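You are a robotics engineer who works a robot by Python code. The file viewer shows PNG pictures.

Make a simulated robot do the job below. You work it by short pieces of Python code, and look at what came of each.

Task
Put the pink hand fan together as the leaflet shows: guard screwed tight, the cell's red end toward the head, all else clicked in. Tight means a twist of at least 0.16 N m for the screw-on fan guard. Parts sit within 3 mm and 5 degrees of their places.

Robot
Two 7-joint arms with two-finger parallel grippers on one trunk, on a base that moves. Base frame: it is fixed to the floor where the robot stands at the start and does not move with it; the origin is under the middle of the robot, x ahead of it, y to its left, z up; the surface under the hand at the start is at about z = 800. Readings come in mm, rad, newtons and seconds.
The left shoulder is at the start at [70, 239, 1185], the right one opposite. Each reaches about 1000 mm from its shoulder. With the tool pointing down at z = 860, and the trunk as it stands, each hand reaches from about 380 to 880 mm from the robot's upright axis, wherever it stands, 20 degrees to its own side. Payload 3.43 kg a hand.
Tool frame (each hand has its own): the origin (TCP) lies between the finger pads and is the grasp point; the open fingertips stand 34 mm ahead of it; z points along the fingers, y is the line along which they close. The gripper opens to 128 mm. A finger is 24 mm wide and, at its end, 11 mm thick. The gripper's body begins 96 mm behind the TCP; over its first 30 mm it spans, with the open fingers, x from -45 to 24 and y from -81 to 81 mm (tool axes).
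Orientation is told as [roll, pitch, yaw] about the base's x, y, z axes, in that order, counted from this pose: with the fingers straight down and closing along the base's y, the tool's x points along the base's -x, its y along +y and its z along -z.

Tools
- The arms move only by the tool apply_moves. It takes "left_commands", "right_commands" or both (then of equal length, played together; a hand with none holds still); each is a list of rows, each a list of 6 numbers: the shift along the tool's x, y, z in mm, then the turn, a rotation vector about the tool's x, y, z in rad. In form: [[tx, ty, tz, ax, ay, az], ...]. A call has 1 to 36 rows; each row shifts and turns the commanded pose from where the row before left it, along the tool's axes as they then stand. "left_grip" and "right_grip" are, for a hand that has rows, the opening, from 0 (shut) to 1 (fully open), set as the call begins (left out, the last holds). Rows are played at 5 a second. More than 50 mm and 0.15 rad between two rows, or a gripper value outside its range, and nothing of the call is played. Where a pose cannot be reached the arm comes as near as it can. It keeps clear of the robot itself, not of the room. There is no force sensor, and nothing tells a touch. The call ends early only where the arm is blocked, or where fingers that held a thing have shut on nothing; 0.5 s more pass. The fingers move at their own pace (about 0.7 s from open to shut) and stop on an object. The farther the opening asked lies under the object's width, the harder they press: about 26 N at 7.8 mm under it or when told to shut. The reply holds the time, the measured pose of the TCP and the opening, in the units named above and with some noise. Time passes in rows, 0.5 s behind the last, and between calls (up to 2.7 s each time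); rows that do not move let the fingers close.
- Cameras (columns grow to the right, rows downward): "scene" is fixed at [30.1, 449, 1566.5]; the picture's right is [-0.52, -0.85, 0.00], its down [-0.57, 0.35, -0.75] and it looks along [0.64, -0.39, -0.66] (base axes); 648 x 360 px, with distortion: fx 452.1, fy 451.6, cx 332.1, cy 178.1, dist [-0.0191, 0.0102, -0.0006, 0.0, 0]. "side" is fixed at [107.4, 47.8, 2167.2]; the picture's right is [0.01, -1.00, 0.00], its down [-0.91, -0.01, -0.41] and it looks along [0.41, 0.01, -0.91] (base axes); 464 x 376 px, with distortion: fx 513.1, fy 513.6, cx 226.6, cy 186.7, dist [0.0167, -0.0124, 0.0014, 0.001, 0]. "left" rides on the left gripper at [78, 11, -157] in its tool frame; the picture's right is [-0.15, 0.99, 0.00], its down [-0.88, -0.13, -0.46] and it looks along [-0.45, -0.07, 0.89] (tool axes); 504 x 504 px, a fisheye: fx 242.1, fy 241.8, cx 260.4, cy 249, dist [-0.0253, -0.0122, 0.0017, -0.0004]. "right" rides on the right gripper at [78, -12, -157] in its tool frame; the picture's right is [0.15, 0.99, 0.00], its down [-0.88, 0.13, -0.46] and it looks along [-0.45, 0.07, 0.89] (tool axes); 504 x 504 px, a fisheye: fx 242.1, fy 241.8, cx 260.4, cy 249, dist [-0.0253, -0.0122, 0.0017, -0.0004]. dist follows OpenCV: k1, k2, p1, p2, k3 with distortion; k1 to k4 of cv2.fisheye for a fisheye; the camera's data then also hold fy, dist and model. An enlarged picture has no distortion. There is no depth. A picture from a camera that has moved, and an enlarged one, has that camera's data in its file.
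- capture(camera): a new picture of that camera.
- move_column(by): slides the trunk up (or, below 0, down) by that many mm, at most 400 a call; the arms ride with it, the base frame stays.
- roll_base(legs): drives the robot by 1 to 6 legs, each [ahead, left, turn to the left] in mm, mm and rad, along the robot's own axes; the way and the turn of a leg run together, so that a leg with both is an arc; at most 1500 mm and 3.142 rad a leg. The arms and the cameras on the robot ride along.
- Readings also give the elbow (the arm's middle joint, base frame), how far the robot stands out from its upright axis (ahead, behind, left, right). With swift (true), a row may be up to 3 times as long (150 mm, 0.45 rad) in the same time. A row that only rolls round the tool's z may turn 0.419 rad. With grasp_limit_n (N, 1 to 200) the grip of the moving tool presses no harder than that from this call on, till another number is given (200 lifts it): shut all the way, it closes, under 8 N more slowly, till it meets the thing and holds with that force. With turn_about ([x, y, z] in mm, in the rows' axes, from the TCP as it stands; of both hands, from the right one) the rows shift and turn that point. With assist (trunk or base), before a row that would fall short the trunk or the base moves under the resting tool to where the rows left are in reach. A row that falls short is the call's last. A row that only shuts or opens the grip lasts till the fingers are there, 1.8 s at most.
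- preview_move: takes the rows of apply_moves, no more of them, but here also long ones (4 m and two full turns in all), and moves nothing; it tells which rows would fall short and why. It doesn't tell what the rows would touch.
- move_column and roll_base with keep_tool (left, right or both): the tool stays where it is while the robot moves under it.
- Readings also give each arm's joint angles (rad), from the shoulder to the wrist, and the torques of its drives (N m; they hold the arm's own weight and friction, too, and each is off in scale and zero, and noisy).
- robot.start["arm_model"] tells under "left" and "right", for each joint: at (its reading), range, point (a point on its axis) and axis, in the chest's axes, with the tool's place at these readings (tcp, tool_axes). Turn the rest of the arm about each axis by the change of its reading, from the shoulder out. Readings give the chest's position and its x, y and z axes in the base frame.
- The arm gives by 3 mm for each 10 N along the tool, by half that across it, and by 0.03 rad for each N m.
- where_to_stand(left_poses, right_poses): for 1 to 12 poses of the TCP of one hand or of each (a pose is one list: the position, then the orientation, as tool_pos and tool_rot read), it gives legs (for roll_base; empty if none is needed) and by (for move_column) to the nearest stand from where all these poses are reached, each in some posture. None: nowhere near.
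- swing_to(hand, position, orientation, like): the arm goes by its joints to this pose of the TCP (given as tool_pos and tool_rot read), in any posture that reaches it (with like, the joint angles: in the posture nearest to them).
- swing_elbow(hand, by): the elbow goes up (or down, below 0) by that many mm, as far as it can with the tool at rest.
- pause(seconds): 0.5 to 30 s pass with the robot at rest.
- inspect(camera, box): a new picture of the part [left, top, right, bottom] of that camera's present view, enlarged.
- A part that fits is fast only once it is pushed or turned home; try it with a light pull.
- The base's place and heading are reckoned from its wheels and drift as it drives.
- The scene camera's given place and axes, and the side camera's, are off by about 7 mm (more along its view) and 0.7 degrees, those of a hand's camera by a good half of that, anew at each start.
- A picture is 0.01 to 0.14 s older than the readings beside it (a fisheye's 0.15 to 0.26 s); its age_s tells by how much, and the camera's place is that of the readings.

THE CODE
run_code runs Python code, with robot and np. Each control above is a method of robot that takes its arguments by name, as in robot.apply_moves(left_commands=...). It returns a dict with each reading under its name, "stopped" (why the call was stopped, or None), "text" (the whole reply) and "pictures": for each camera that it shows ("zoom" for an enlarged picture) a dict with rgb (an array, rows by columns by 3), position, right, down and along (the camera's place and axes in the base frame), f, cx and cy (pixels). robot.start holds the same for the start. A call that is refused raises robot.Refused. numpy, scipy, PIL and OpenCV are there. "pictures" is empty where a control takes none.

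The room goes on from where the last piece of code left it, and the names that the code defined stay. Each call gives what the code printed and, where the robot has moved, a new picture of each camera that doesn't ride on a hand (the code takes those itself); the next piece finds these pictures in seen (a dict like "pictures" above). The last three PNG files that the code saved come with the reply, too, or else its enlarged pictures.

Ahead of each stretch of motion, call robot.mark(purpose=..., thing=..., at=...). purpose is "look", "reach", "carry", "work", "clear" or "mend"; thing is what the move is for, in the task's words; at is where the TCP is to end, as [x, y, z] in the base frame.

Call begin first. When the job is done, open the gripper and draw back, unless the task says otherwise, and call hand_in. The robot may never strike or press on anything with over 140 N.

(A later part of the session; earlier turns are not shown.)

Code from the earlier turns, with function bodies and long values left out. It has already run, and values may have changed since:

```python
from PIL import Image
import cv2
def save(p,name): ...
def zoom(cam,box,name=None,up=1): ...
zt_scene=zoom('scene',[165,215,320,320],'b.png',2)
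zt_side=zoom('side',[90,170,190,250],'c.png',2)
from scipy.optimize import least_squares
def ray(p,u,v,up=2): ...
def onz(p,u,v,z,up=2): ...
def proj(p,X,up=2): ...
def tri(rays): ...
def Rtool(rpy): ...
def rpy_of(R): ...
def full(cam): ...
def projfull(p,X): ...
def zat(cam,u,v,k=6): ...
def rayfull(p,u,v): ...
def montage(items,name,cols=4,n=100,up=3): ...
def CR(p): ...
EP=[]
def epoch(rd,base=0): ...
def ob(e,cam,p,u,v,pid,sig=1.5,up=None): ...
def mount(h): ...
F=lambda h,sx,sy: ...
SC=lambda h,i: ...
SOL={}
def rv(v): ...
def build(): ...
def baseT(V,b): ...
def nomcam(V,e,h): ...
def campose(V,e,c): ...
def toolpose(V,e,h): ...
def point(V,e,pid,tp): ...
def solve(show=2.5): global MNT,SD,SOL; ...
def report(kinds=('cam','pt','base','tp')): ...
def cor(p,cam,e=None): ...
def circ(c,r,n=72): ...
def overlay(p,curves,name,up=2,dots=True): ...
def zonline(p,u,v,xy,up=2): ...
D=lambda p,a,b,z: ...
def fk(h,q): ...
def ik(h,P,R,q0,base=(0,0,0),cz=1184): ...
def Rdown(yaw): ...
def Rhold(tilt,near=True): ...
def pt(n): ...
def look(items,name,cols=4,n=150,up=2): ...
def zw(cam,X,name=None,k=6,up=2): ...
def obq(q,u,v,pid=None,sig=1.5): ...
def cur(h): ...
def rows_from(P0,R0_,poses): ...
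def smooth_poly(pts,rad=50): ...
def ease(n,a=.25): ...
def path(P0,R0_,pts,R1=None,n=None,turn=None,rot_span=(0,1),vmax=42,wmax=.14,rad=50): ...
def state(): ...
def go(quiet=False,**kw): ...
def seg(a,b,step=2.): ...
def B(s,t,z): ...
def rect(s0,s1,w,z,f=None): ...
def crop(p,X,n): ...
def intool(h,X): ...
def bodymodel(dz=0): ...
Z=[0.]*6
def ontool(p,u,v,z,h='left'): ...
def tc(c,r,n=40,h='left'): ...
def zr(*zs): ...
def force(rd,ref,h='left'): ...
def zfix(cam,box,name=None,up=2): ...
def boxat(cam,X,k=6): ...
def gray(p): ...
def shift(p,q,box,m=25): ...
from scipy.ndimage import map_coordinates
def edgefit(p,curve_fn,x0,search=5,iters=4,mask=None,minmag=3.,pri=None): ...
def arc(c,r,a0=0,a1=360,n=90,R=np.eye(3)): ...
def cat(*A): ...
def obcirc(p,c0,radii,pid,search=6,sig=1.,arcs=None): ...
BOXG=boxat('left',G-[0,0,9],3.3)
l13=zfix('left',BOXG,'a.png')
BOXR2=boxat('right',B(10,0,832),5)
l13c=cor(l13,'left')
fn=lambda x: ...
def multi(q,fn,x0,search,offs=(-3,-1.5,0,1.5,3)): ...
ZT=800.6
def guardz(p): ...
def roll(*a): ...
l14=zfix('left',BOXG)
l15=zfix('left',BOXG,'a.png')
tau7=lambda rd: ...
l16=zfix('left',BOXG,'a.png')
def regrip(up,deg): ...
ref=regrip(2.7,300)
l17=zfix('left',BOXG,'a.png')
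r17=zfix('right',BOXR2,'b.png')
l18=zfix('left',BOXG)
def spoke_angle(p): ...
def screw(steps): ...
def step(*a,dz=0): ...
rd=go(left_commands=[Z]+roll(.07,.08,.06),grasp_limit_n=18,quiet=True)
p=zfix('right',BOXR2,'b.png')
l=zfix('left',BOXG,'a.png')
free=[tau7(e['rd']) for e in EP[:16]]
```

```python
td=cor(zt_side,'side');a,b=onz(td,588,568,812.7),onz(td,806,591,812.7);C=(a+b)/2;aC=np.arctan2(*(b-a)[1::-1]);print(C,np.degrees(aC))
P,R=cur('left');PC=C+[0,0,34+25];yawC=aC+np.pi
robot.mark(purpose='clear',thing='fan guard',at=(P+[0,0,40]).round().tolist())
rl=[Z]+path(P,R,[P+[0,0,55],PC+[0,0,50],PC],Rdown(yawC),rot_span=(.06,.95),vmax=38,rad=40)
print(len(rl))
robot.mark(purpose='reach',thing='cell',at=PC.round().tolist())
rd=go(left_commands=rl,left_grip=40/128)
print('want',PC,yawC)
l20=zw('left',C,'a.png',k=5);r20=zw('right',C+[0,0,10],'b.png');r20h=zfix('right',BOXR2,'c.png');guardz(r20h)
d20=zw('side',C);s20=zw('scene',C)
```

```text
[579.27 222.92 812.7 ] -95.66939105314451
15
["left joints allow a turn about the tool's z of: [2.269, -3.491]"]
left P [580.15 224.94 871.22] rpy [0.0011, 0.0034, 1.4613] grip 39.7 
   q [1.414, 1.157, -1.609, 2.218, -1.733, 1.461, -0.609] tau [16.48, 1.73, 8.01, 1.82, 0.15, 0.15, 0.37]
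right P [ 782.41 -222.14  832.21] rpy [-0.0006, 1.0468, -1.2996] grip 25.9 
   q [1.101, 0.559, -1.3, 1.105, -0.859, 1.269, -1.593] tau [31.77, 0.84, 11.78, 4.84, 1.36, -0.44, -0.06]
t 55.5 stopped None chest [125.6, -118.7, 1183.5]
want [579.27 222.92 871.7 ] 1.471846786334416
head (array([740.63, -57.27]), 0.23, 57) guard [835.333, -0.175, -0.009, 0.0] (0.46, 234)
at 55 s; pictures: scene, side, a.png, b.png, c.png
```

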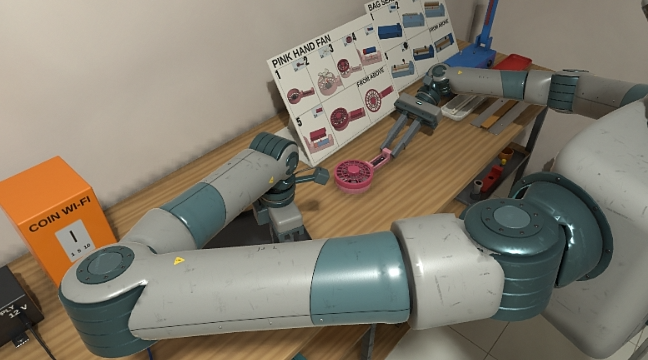

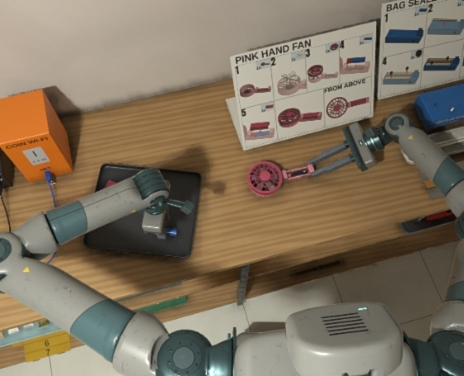

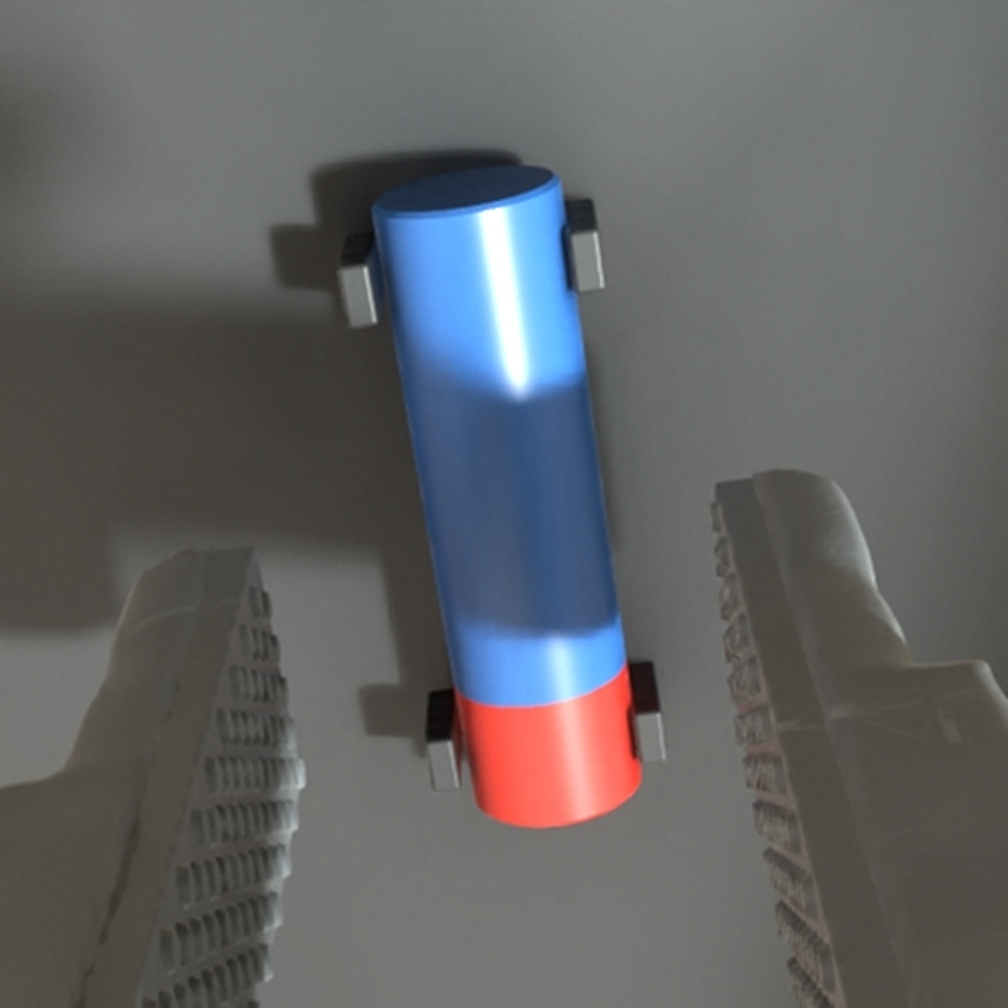

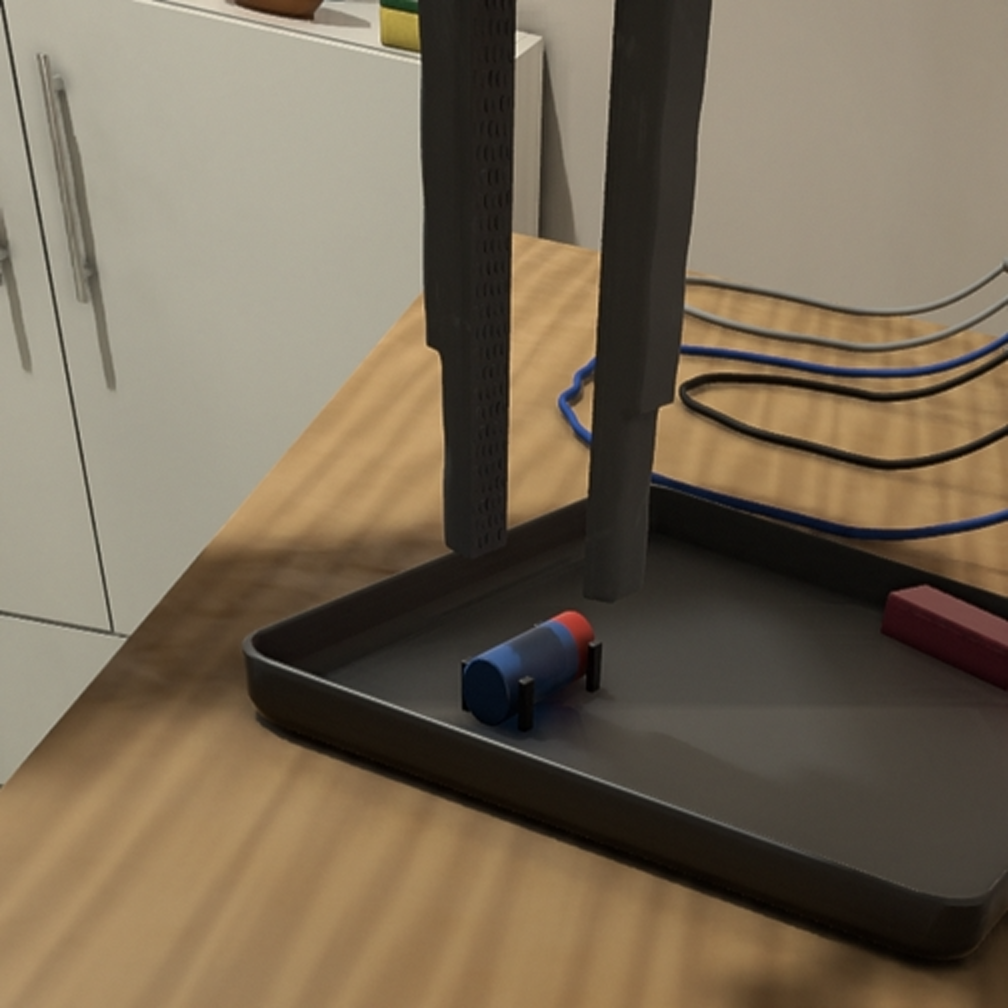

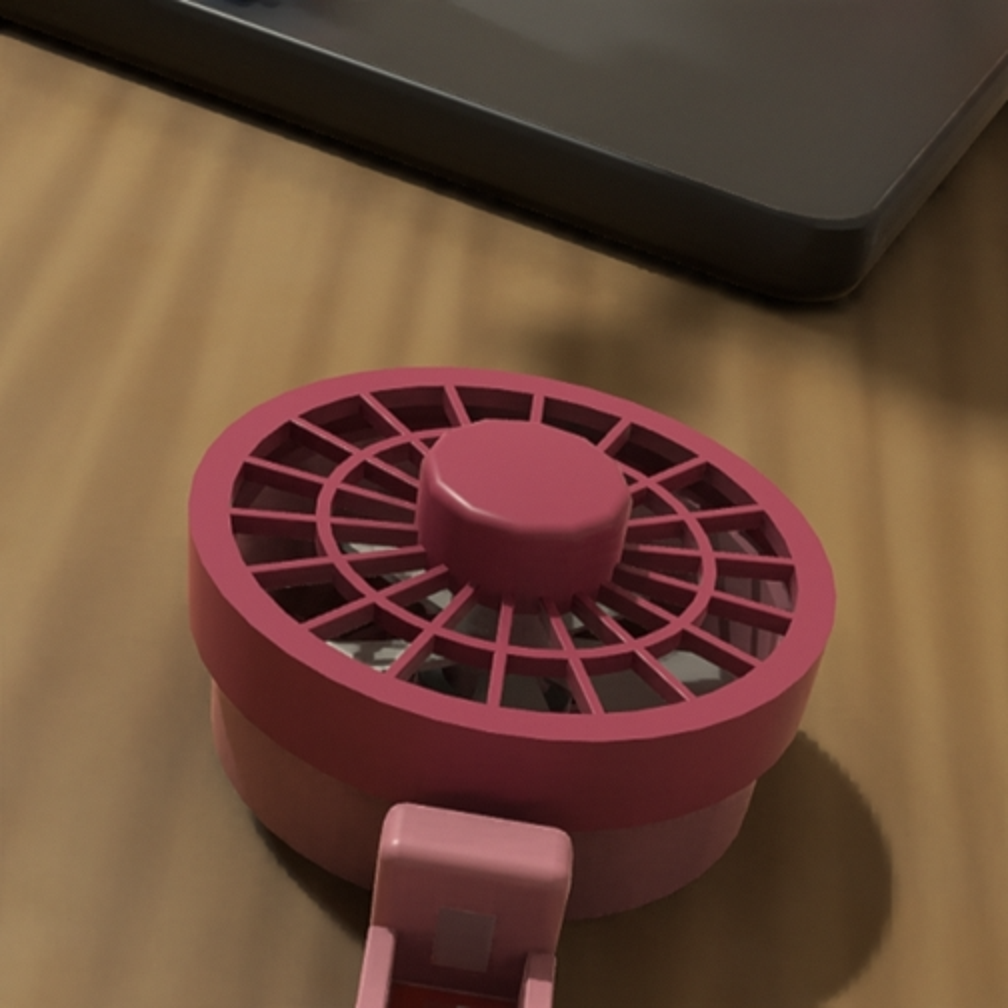

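```python
obq(l20,466,190,'cblue',2);obq(r20,486,691,'cblue',1.5)
obq(l20,358,296,'pg1',2);obq(r20,527,680,'pg1');ob(0,'side',zt_side,784,548,'pg1',2);ob(0,'scene',zt_scene,1003,292,'pg1',2)
obq(l20,443,764,'pg2',2);obq(r20,595,645,'pg2');ob(0,'side',zt_side,619,531,'pg2',2);ob(0,'scene',zt_scene,853,347,'pg2',2)
obq(l20,587,261,'pg3',2);ob(0,'side',zt_side,776,620,'pg3',2);ob(0,'scene',zt_scene,1031,336,'pg3',2)
obq(l20,253,546,F('left',1,-1),3);obq(l20,715,483,F('left',1,1),3)
obq(r20,472,558,F('left',1,1),2);obq(r20,506,545,F('left',-1,1),2);obq(r20,583,597,F('left',1,-1),1.5)
solve();state()
print(pt('cblue'),intool('left',pt('cblue')),pt('pg1'),pt('pg2'),pt('pg3'))
def cellcurves(c,yaw,pitch,r,L,cam):
    Rc=rv([0,0,yaw])@rv([0,pitch,0]);ax=Rc[:,0];c=np.array(c);v=cam-c;v-=ax*(v@ax);dist=np.linalg.norm(v);v/=dist;w=np.cross(ax,v);al=np.arccos(r/dist)
    out=[]
    for sgn in (1,-1):
        o=c+r*(np.cos(al)*v+sgn*np.sin(al)*w);X=o+np.linspace(-19,19,30)[:,None]*ax;out.append((X,np.tile(ax,(30,1))))
    M=np.stack([v,w,ax],1);near=np.sign((cam-c)@ax)
    out.append(arc(c+near*ax*L/2,r-.3,110,250,20,M));out.append(arc(c-near*ax*L/2,r-.3,-70,70,20,M))
    return cat(*out)
l20c=cor(l20,'left');r20c=cor(r20,'right');td=cor(zt_side,'side');ts=cor(zt_scene,'scene')
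x0=[*(pt('cblue')-32.4*np.array([np.cos(aC),np.sin(aC),0])),aC,9.2,65]
mk=lambda q:(q,lambda x:cellcurves(x[:3],x[3],0,x[4],x[5],q['position']))
cx=edgefit([mk(l20c),mk(r20c)],None,x0,search=6);print(cx,np.degrees(cx[0][3]),intool('left',cx[0][:3]))
overlay(l20c,[mk(l20c)[1](cx[0])[0]],'a.png');P,R=cur('left')
fc=np.array([point(SOL,len(EP)-1,F('left',a,b),{}) for a in (1,-1) for b in (1,-1)])
overlay(crop(r20c,C+[0,0,12],150),[mk(r20c)[1](cx[0])[0],fc],'b.png',7)
```

```text
rms 0.46871389252871065
  big 11 scene ('F', 'left', -1, -1) [-2.91  0.62]
left P [580.74 225.12 871.06] rpy [0.0004, 0.0027, 1.4615] grip 39.7 
   q [1.414, 1.157, -1.609, 2.218, -1.733, 1.461, -0.609] tau [16.48, 1.73, 8.01, 1.82, 0.15, 0.15, 0.37]
right P [ 782.62 -222.18  832.28] rpy [-0.0011, 1.0461, -1.3015] grip 25.9 
   q [1.101, 0.559, -1.3, 1.105, -0.859, 1.269, -1.593] tau [31.77, 0.84, 11.78, 4.84, 1.36, -0.44, -0.06]
t 55.5 stopped None chest [125.6, -118.7, 1183.5]
[575.34 190.5  811.97] [34.84  1.57 59.18] [587.43 196.7  816.03] [592.49 246.42 815.5 ] [565.69 198.43 817.39]
(array([578.66, 221.99, 812.08,  -1.67,   9.03,  63.57]), 0.24, 174) -95.78484452960447 [ 3.18  1.7  58.99]
at 55 s; pictures: a.png, b.png
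```

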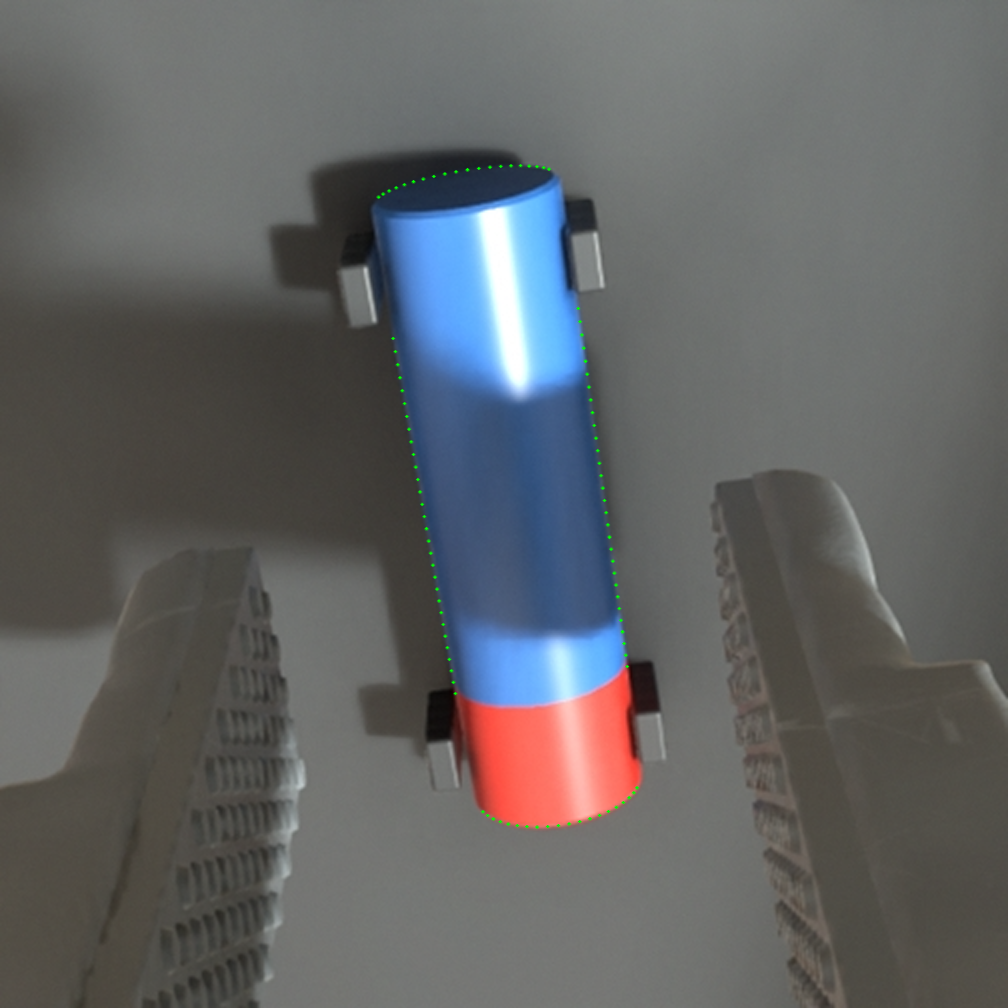

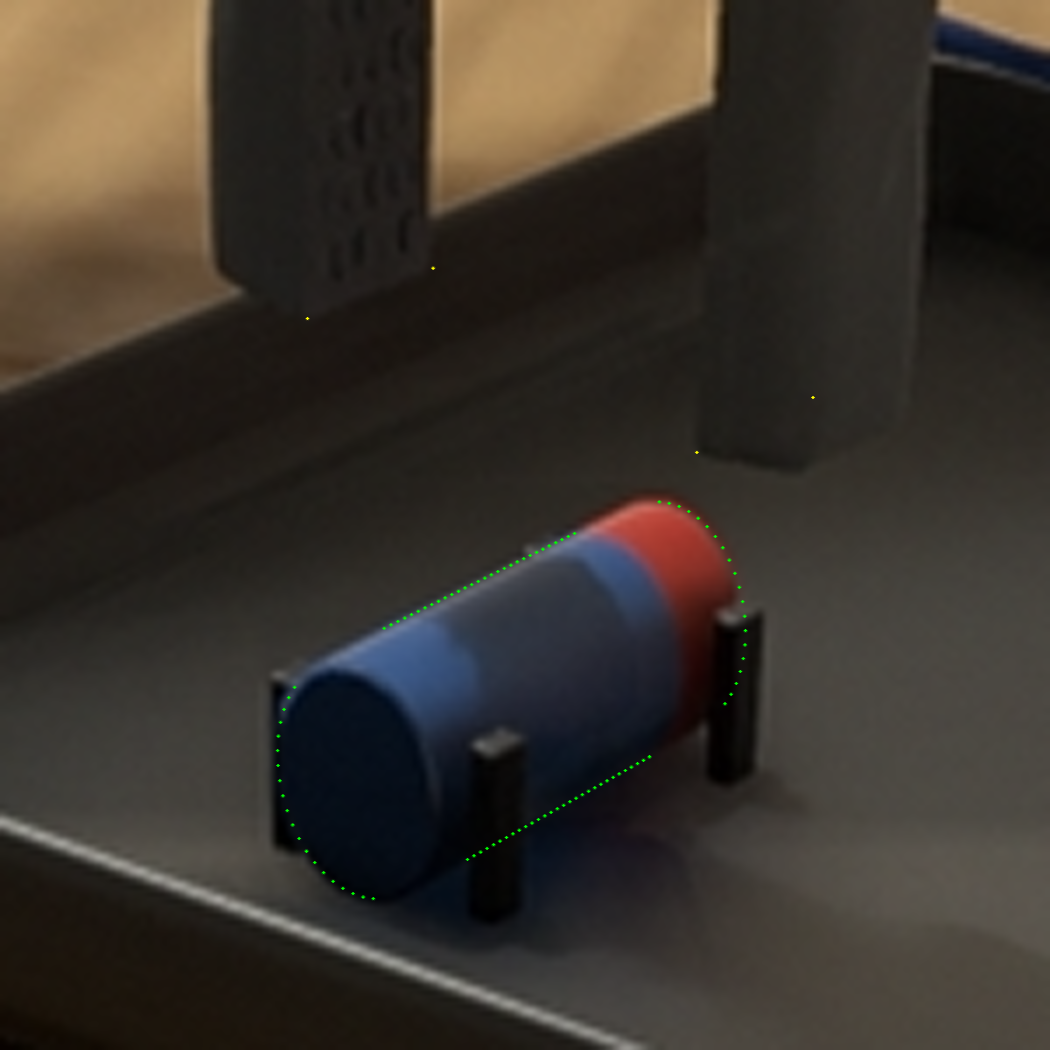

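```python
aC=cx[0][3];axC=np.array([np.cos(aC),np.sin(aC),0]);C=cx[0][:3]-0.5*axC
ZF=SOL['fing'][2];print(ZF)
P,R=cur('left');PC=C+[0,0,ZF+1.0]
robot.mark(purpose='reach',thing='cell',at=PC.round().tolist())
rd=go(left_commands=path(P,R,[PC+[0,0,11],PC],Rdown(aC+np.pi),n=5),left_grip=30/128,quiet=True)
BOXC=boxat('left',C,4.5);BOXCR=boxat('right',C)
l21=zfix('left',BOXC,'a.png');r21=zfix('right',BOXCR)
q=dict(r20c);q.update({k:r21[k] for k in('rgb','f','cx','cy')});r21k=crop(q,C+[0,0,5],130);overlay(r21k,[],'b.png',8);state()
```

```text
34.09790566469229
["left joints allow a turn about the tool's z of: [2.443, -3.491]"]
left P [576.8  221.86 848.32] rpy [0.0003, -0.0021, 1.4714] grip 29.8 
   q [1.367, 1.147, -1.627, 2.211, -1.791, 1.429, -0.588] tau [16.53, 3.32, 7.76, 1.9, 0.14, -0.01, 0.37]
right P [ 782.37 -222.25  832.41] rpy [-0.0017, 1.0465, -1.3008] grip 25.9 
   q [1.101, 0.559, -1.3, 1.105, -0.859, 1.269, -1.593] tau [32.55, 1.04, 11.87, 5.57, 1.33, -0.6, 0.01]
t 56.8 stopped None chest [125.7, -118.7, 1183.5]
at 57 s; pictures: scene, side, a.png, b.png
```

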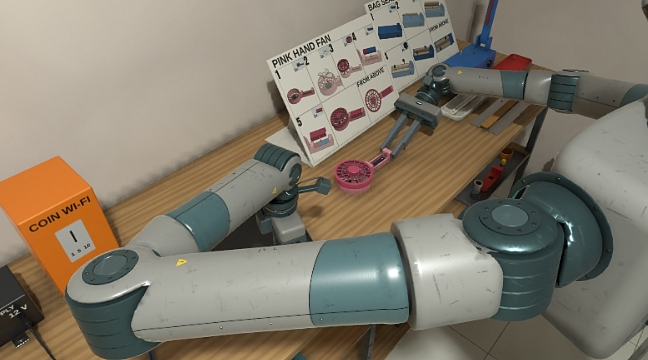

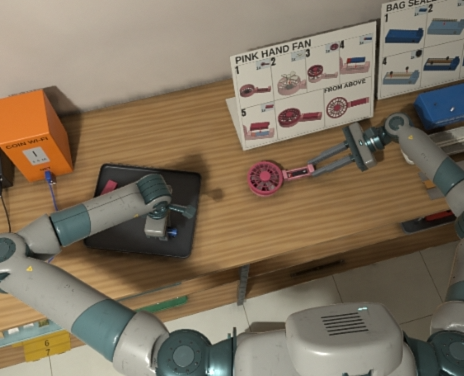

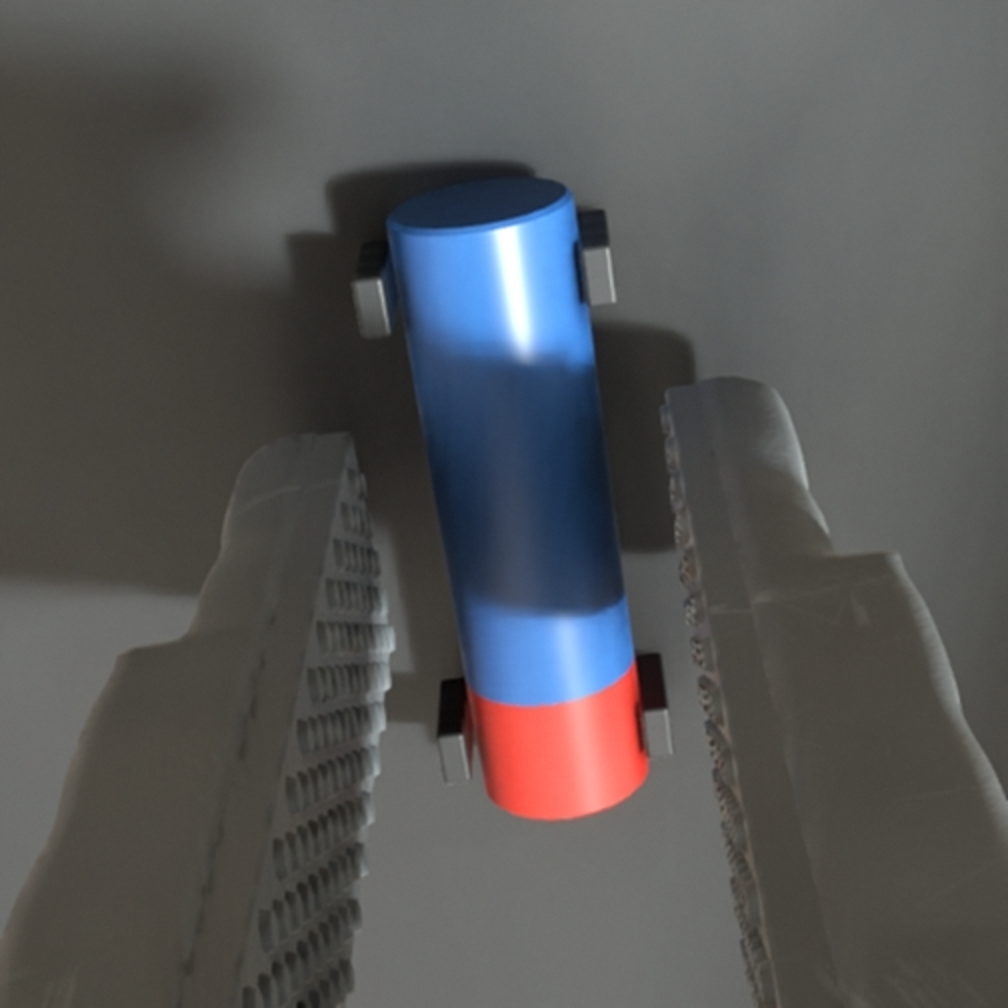

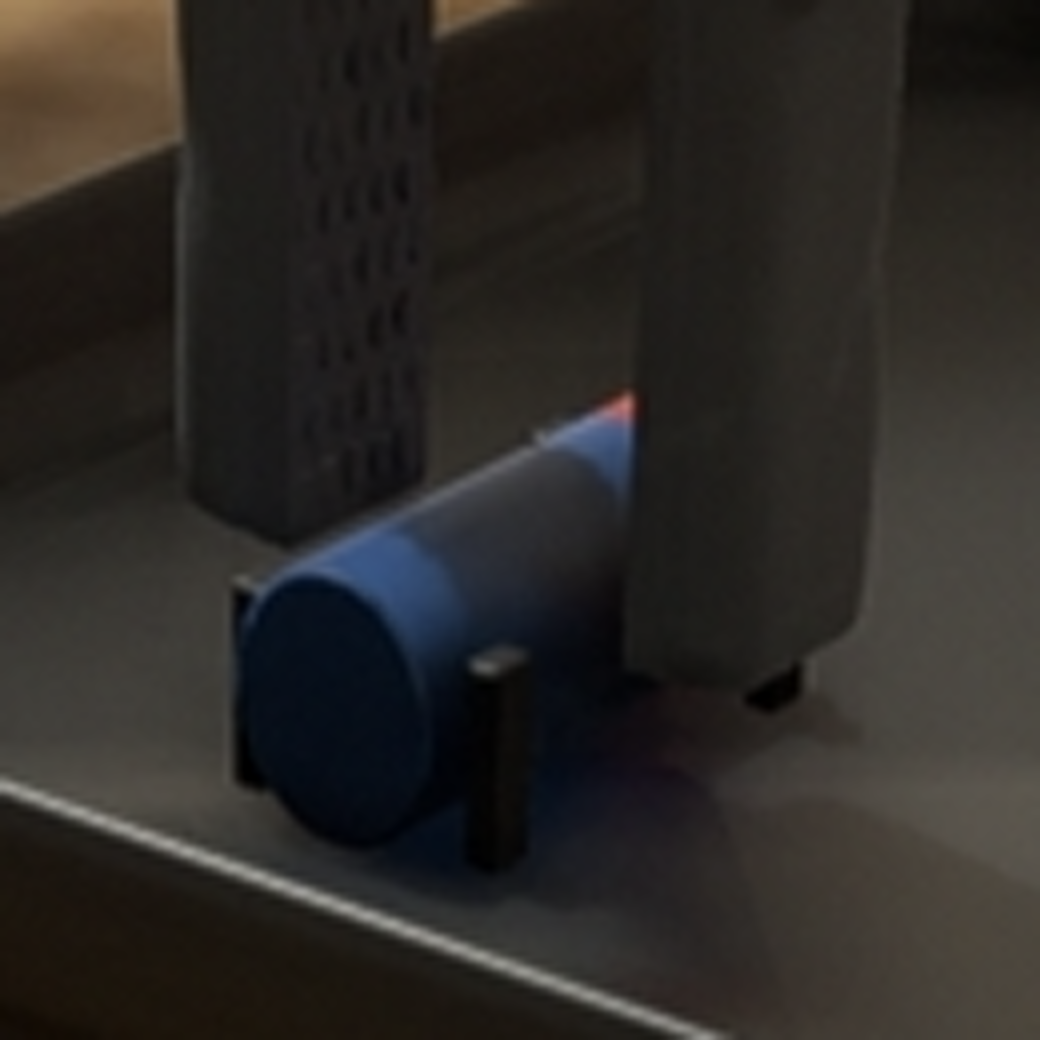

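```python
def toolcam(p,h='left'):
    "picture with its camera given in the tool frame (z flipped up, y flipped)"
    e=l20['e'];P,R=toolpose(SOL,e,h);R=R@np.diag([1,-1,-1.]);Pc,Rc=campose(SOL,e,h);q=dict(p);q['position']=R.T@(Pc-P);q['right'],q['down'],q['along']=(R.T@Rc).T;return q
def cell_in_tool(p,z0=-35.5,pitch=False):
    q=toolcam(p);r=edgefit(q,lambda x:cellcurves(x[:3],x[3],x[4],cx[0][4],cx[0][5],q['position']),[0.5,0,z0,0,0],search=6,pri=[20,20,20,1,.05 if pitch else 1e-3]);x=r[0]
    print('cell in tool',np.round([x[0],-x[1],-x[2]],2),np.degrees(x[3:]),r[1:]);return x
cell_in_tool(l21)
# fingertip corners seen from the right camera, on the plane 11.8 mm toward the blue end
for uv in [(292,547),(622,673)]:
    o,d=ray(r21k,*uv,up=8);t=((C+11.8*axC-o)@axC)/(d@axC);print(o+t*d-C-11.8*axC)
```

```text
cell in tool [ 0.03  0.02 36.87] [-0. -0.] (0.24, 103)
[-15.63   1.58   2.28]
[15.24 -1.54  1.61]
at 57 s; pictures: none, as the robot has not moved
```

```python
go(left_commands=zr(1.1),quiet=True)
l22=zfix('left',BOXC);cell_in_tool(l22)
rd=go(left_commands=[Z],left_grip=0,grasp_limit_n=24)
l23=zfix('left',BOXC,'a.png');cell_in_tool(l23)
r23=zfix('right',BOXCR);q.update(rgb=r23['rgb']);overlay(crop(q,C+[0,0,5],130),[],'b.png',8)
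s23=zw('scene',B(80,0,815));d23=zw('side',B(80,0,815));BOXRB=boxat('right',B(100,0,822),5);r23b=zfix('right',BOXRB,'c.png')
```

```text
["left joints allow a turn about the tool's z of: [2.443, -3.491]"]
cell in tool [-0.06 -0.3  35.39] [0.04 0.  ] (0.23, 103)
["left joints allow a turn about the tool's z of: [2.443, -3.491]"]
left P [579.46 221.78 846.03] rpy [0.001, -0.0011, 1.4702] grip 16.9 
   q [1.365, 1.147, -1.627, 2.21, -1.791, 1.426, -0.588] tau [16.67, 3.58, 7.67, 2.16, 0.35, 0.19, 0.34]
right P [ 782.45 -222.22  832.33] rpy [-0.0017, 1.0468, -1.3006] grip 25.9 
   q [1.101, 0.559, -1.3, 1.105, -0.859, 1.269, -1.593] tau [31.78, 0.69, 11.83, 5.15, 1.27, -0.49, 0.02]
t 57.9 stopped None chest [125.8, -118.7, 1183.5]
cell in tool [-0.19 -0.19 34.02] [-0.04 -0.01] (0.24, 83)
at 58 s; pictures: scene, side, a.png, b.png, c.png
```

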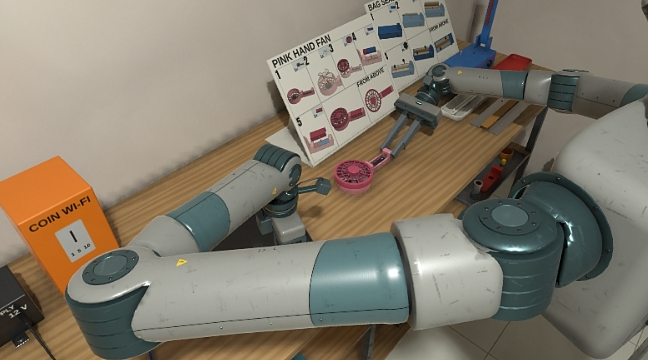

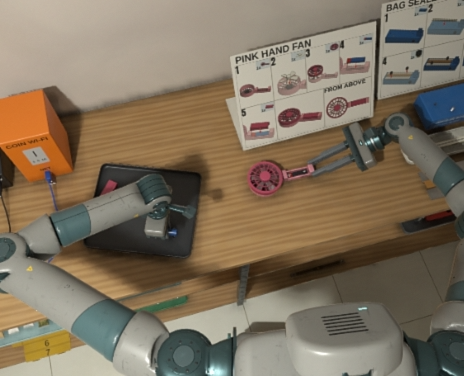

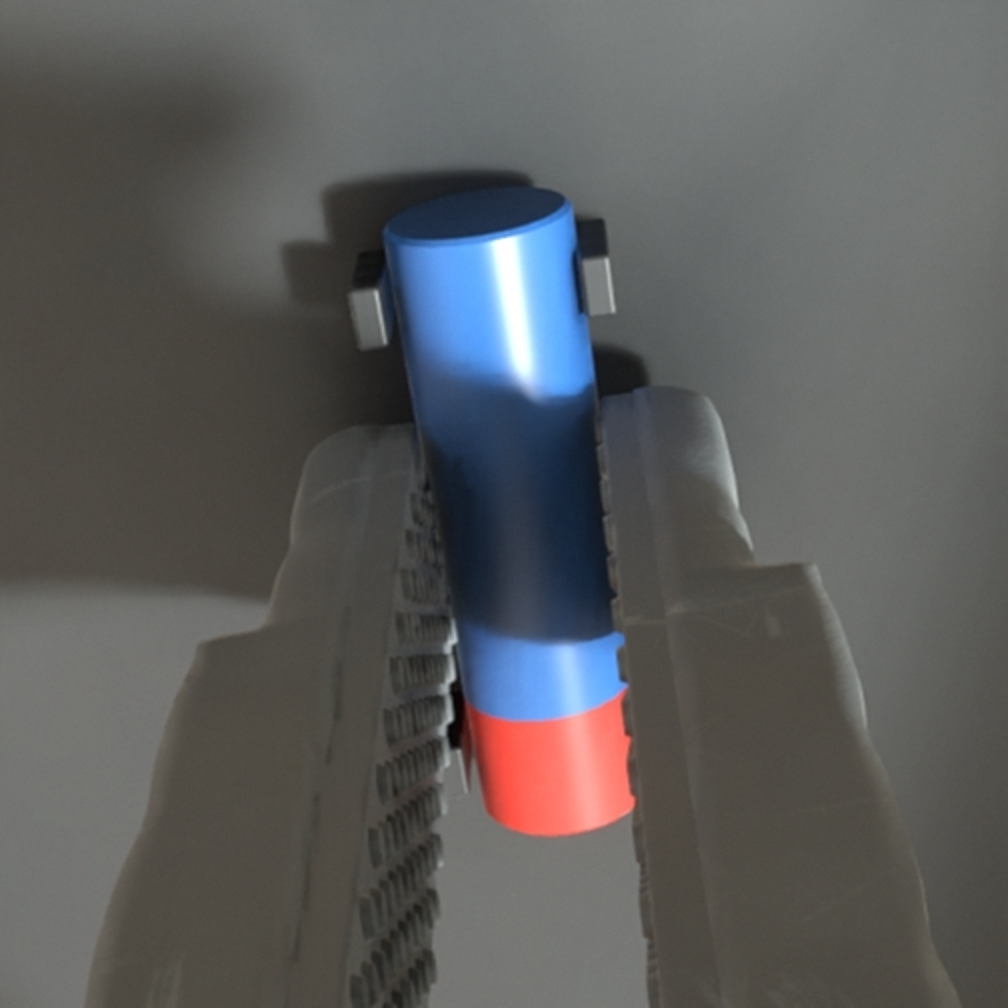

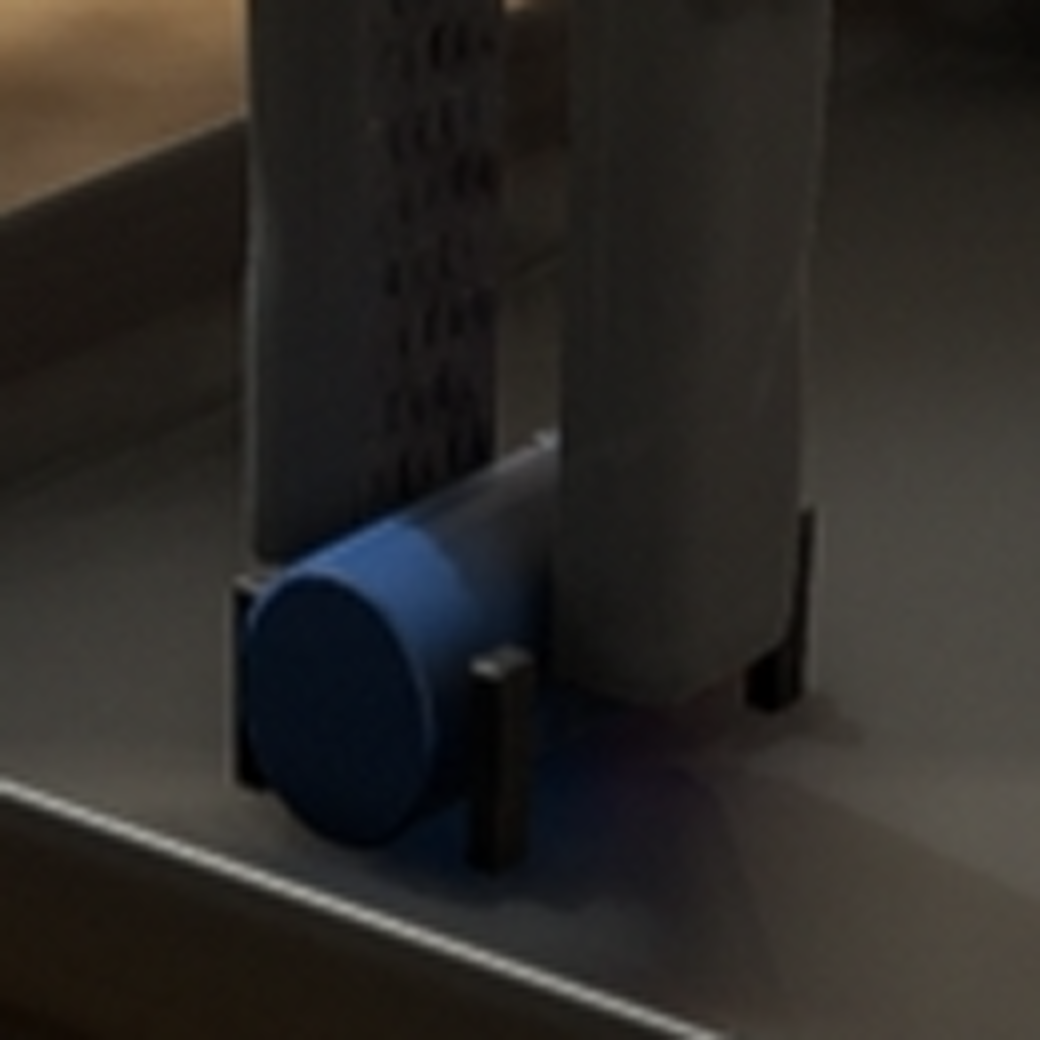

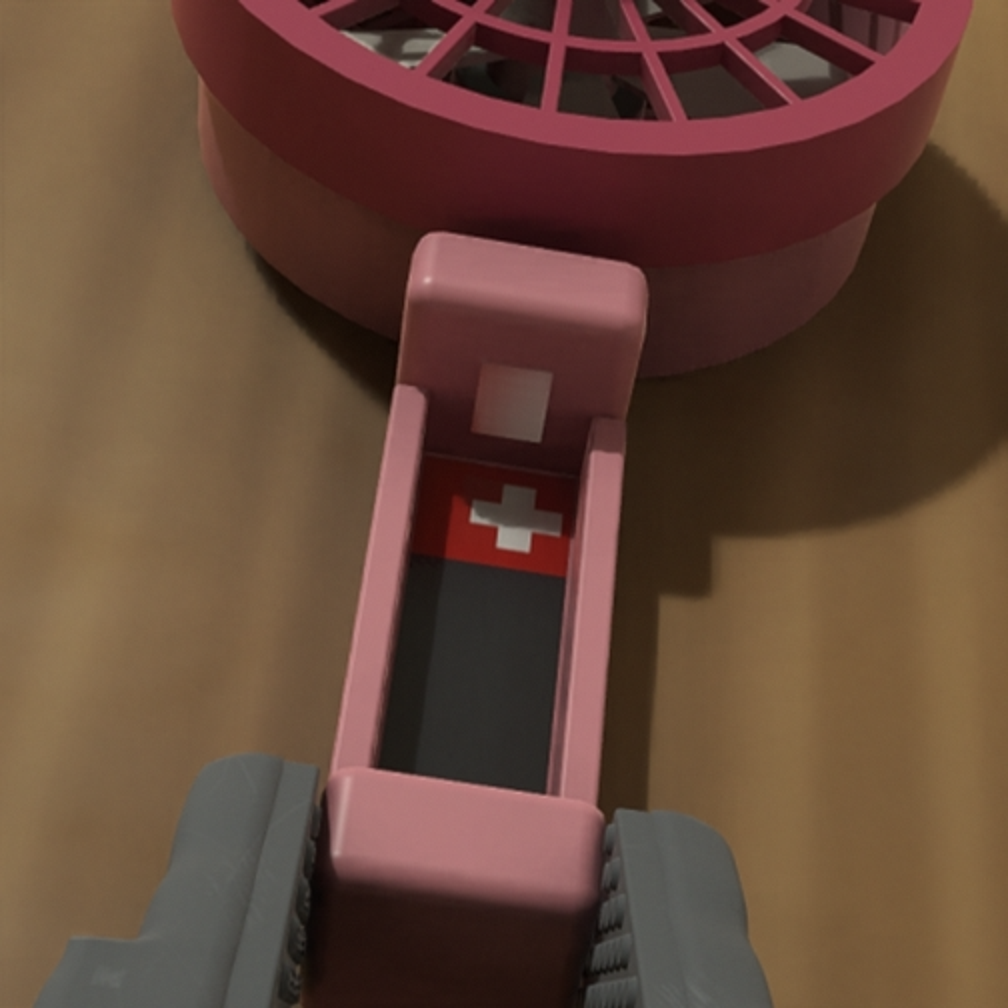

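```python
def line(a,b,n=20):
    a,b=np.array(a,float),np.array(b,float);return a+(b-a)*np.linspace(0,1,n)[:,None],np.tile((b-a)/np.linalg.norm(b-a),(n,1))
def Bf(x): return lambda s,t,z:np.array([x[0]+s*np.cos(x[2])-t*np.sin(x[2]),x[1]+s*np.sin(x[2])+t*np.cos(x[2]),z])
s23c=cor(s23,'scene');d23c=cor(d23,'side')
def fb(x,a):
    f=Bf(x);zw_=813.4+x[3]
    return cat(arc(f(0,0,ZT+x[3]),46,a-70,a+70,50),arc(f(0,0,835.4+x[3]),50.3,0,360,120),line(f(85,13.3,zw_),f(128,13.3,zw_)),line(f(85,9.8,zw_),f(128,9.8,zw_)),line(f(85,-9.8,zw_),f(128,-9.8,zw_)),line(f(85,-13.3,zw_),f(128,-13.3,zw_)))
bx=edgefit([(s23c,lambda x:fb(x,145)),(d23c,lambda x:fb(x,170))],None,[739.3,-57.3,np.radians(-75.3),0],search=3);print(bx,np.degrees(bx[0][2]))
H=bx[0][:2];ang=bx[0][2];U=np.array([np.cos(ang),np.sin(ang),0])
P,R=cur('left');PT=B(100.3,0,875.5)
rl=path(P,R,[P+[0,0,85],PT+[0,0,55],PT],Rdown(ang+np.pi),rot_span=(.08,.92),vmax=34,rad=45)
print(len(rl),robot.preview_move(left_commands=rl)['text'])
robot.mark(purpose='carry',thing='cell',at=PT.round().tolist())
rd=go(left_commands=rl);print('want',PT,ang+np.pi)
l24=zfix('left',BOXC);cell_in_tool(l24,34.5)
l24w=zw('left',B(100,0,826),'a.png',k=4);r24=zfix('right',BOXRB,'b.png');s24=zw('scene',B(100,0,825));d24=zw('side',B(100,0,825))
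A=crop(cor(s24,'scene'),B(100,0,828),200);Bq=crop(cor(d24,'side'),B(100,0,828),(240,200))
Image.fromarray(cv2.resize(np.hstack([A['rgb'],Bq['rgb']]).astype(np.uint8),None,fx=3,fy=3,interpolation=cv2.INTER_CUBIC)).save('c.png')
```

```text
(array([739.49, -56.66,  -1.32,  -0.51]), 0.49, 429) -75.40753112209505
20 every row is in reach
["left joints allow a turn about the tool's z of: [2.793, -3.142]"]
left P [ 764.84 -152.8   874.52] rpy [-0.0012, -0.0044, 1.8262] grip 16.4 
   q [1.456, 0.145, -1.581, 1.367, -1.682, 1.524, -0.091] tau [29.21, -1.69, 8.94, 0.51, 0.29, 0.1, 0.28]
right P [ 781.78 -223.89  832.17] rpy [-0.0083, 1.0475, -1.3097] grip 25.9 
   q [1.101, 0.562, -1.3, 1.112, -0.86, 1.265, -1.592] tau [31.93, 0.57, 12.07, 5.15, 1.32, -0.5, 0.01]
t 63.3 stopped None chest [126.4, -120.9, 1184.5]
want [ 764.76 -153.72  875.5 ] 1.8254829547091402
cell in tool [ -1.48  -1.18 -28.16] [-2.16 -0.  ] (0.32, 42)
at 63 s; pictures: scene, side, a.png, b.png, c.png
```

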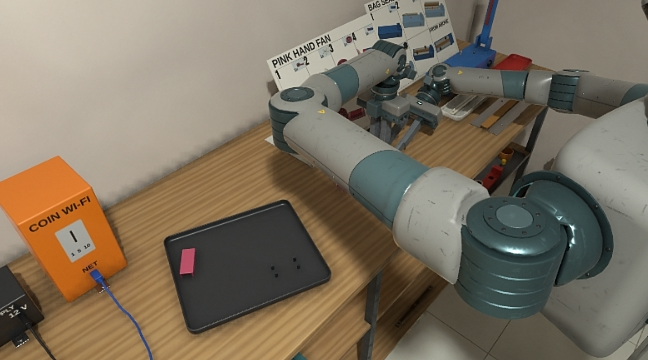

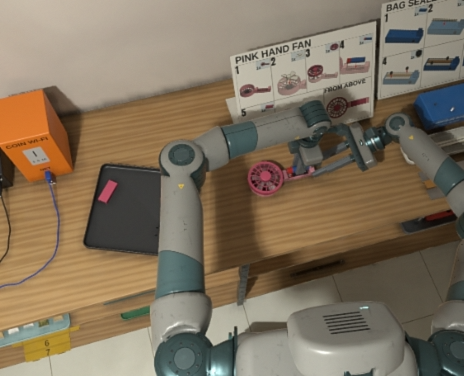

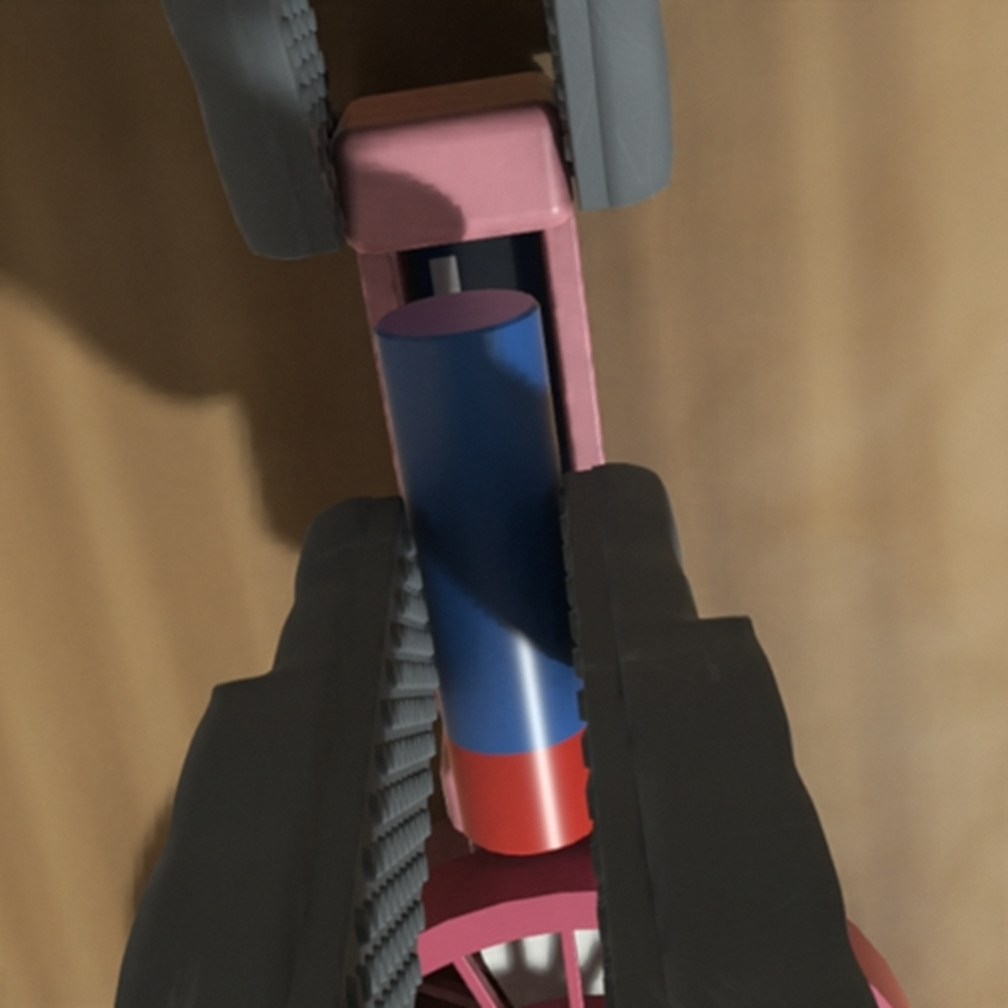

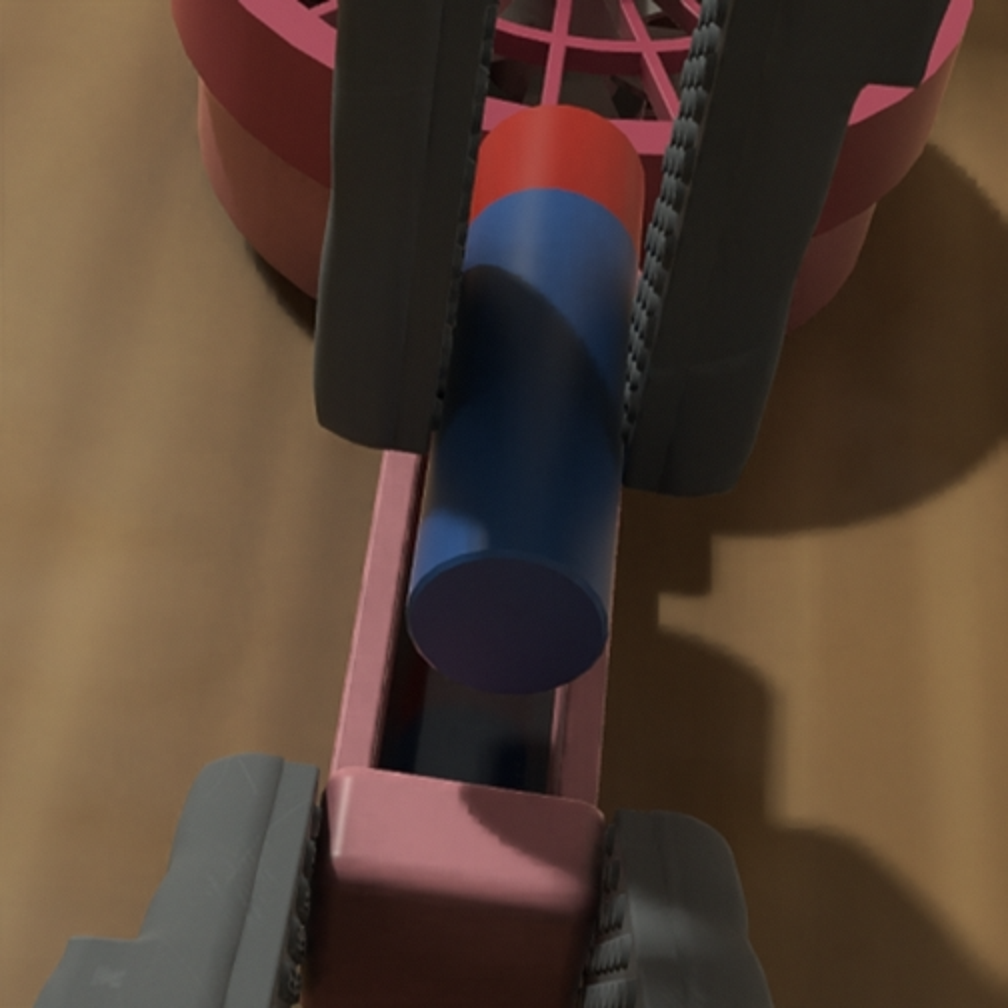

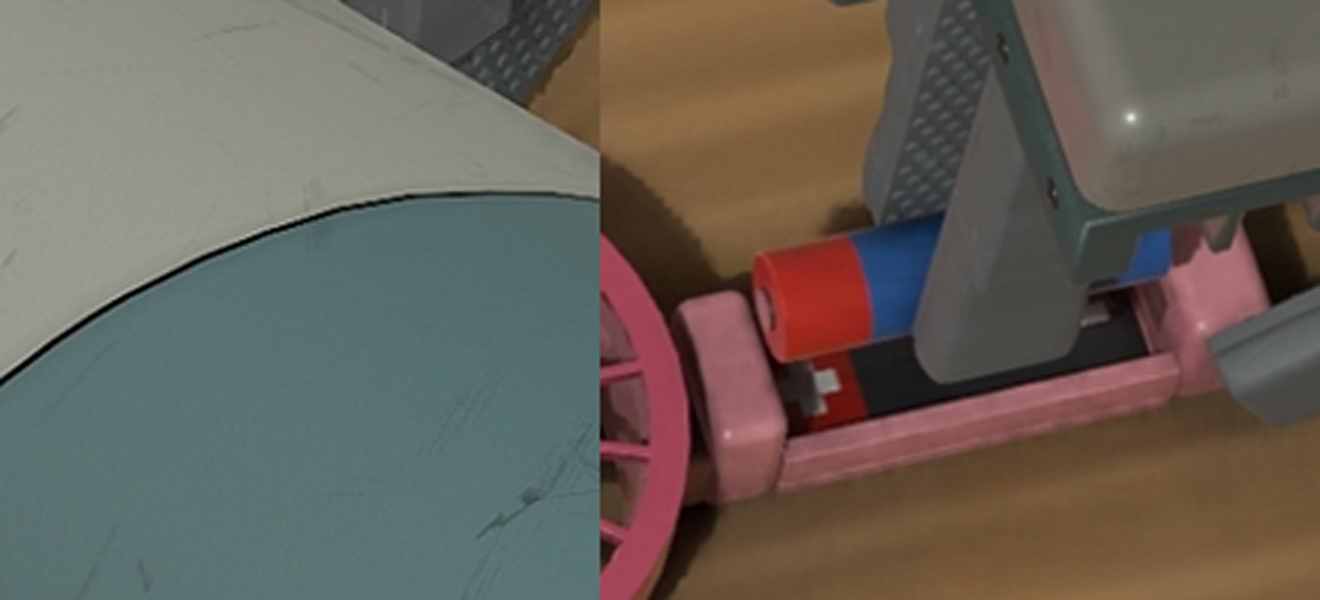

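```python
xt=cell_in_tool(l24)
def toB(X): d=np.array(X)-[*H,0];return np.array([d@U,d@[-U[1],U[0],0],d[2]])
def adj(q,d):
    q=dict(q);Rr=rv(d[3:6]);c=B(100,0,815);q['position']=c+Rr@(q['position']-c)+d[:3]
    for k in('right','down','along'): q[k]=Rr@q[k]
    return q
def register(q,pts,up=2):
    f=lambda d:np.r_[np.concatenate([(proj(adj(q,d),X,up)-uv)/s for X,uv,s in pts]),d[:3]/2.5,d[3:]/.003]
    r=least_squares(f,np.zeros(6),x_scale=[1,1,1,.001,.001,.001]);print('reg',r.x[:3],r.x[3:]*1e3,r.fun[:-6]);return adj(q,r.x)
r23c=cor(r23b,'right',r23b['e'])
for nm,uv,z in [('wallL out',(396,385),812.9),('wallL in',(428,390),812.9),('wallR in',(594,417),812.9),('wallR out',(627,422),812.9),('plus',(516,519),803.6),('floor end',(500,465),803.2)]: print(nm,toB(onz(r23c,*uv,z)))
bm=lambda:[np.vstack([rect(133,147.3,13.3,825.7),rect(54.3,66.5,13.3,825.7),circ([*H,834.9],50.3,200)]),np.vstack([rect(66.5,133,13.3,812.9),rect(66.5,133,9.8,812.9)]),rect(66.5,133,9.8,803.2),rect(54.3,147.3,13.3,800.1)]
overlay(crop(d23c,B(100,0,815),(220,120)),bm(),'c.png',6)
l24c=cor(l24w,'left');P,R=cur('left');Cc=P+R@[xt[0],-xt[1],-xt[2]];print('cell by reading',toB(Cc))
overlay(crop(l24c,B(103,0,826),(260,460)),bm(),'a.png',3)
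d24c=cor(d24,'side');r24c=dict(r23c);r24c['rgb']=r24['rgb']
def cc(x,q,ends=True):
    return cellcurves(B(*x[:3]),ang+x[3],x[4],9.03,63.6,q['position'])
def cside(x):
    Rc=rv([0,0,ang+x[3]])@rv([0,x[4],0]);c=B(*x[:3]);M=np.stack([Rc[:,2],-Rc[:,1],Rc[:,0]],1)
    return cat(arc(c-Rc[:,0]*31.8,8.73,120,290,30,M))
fx=edgefit([(r24c,lambda x:cc(x,r24c)),(d24c,cside)],None,[*toB(Cc),0,0],search=7,pri=[9,9,9,.05,.02]);print(fx,np.degrees(fx[0][3:]))
overlay(crop(d24c,B(100,0,825),(220,120)),[cside(fx[0])[0],cc(fx[0],d24c)[0]],'b.png',6)
```

```text
cell in tool [-0.14 -0.15 33.96] [-0.2 -0. ] (0.25, 79)
wallL out [ 67.54 -14.13 812.9 ]
wallL in [ 67.49 -10.44 812.9 ]
wallR in [ 67.43   8.84 812.9 ]
wallR out [ 67.36  12.69 812.9 ]
plus [ 76.     1.76 803.6 ]
floor end [ 67.    -0.87 803.2 ]
cell by reading [ 99.14   0.51 840.56]
(array([ 98.18,   0.18, 841.59,   0.  ,   0.01]), 0.26, 114) [0.12 0.51]
at 63 s; pictures: c.png, a.png, b.png
```

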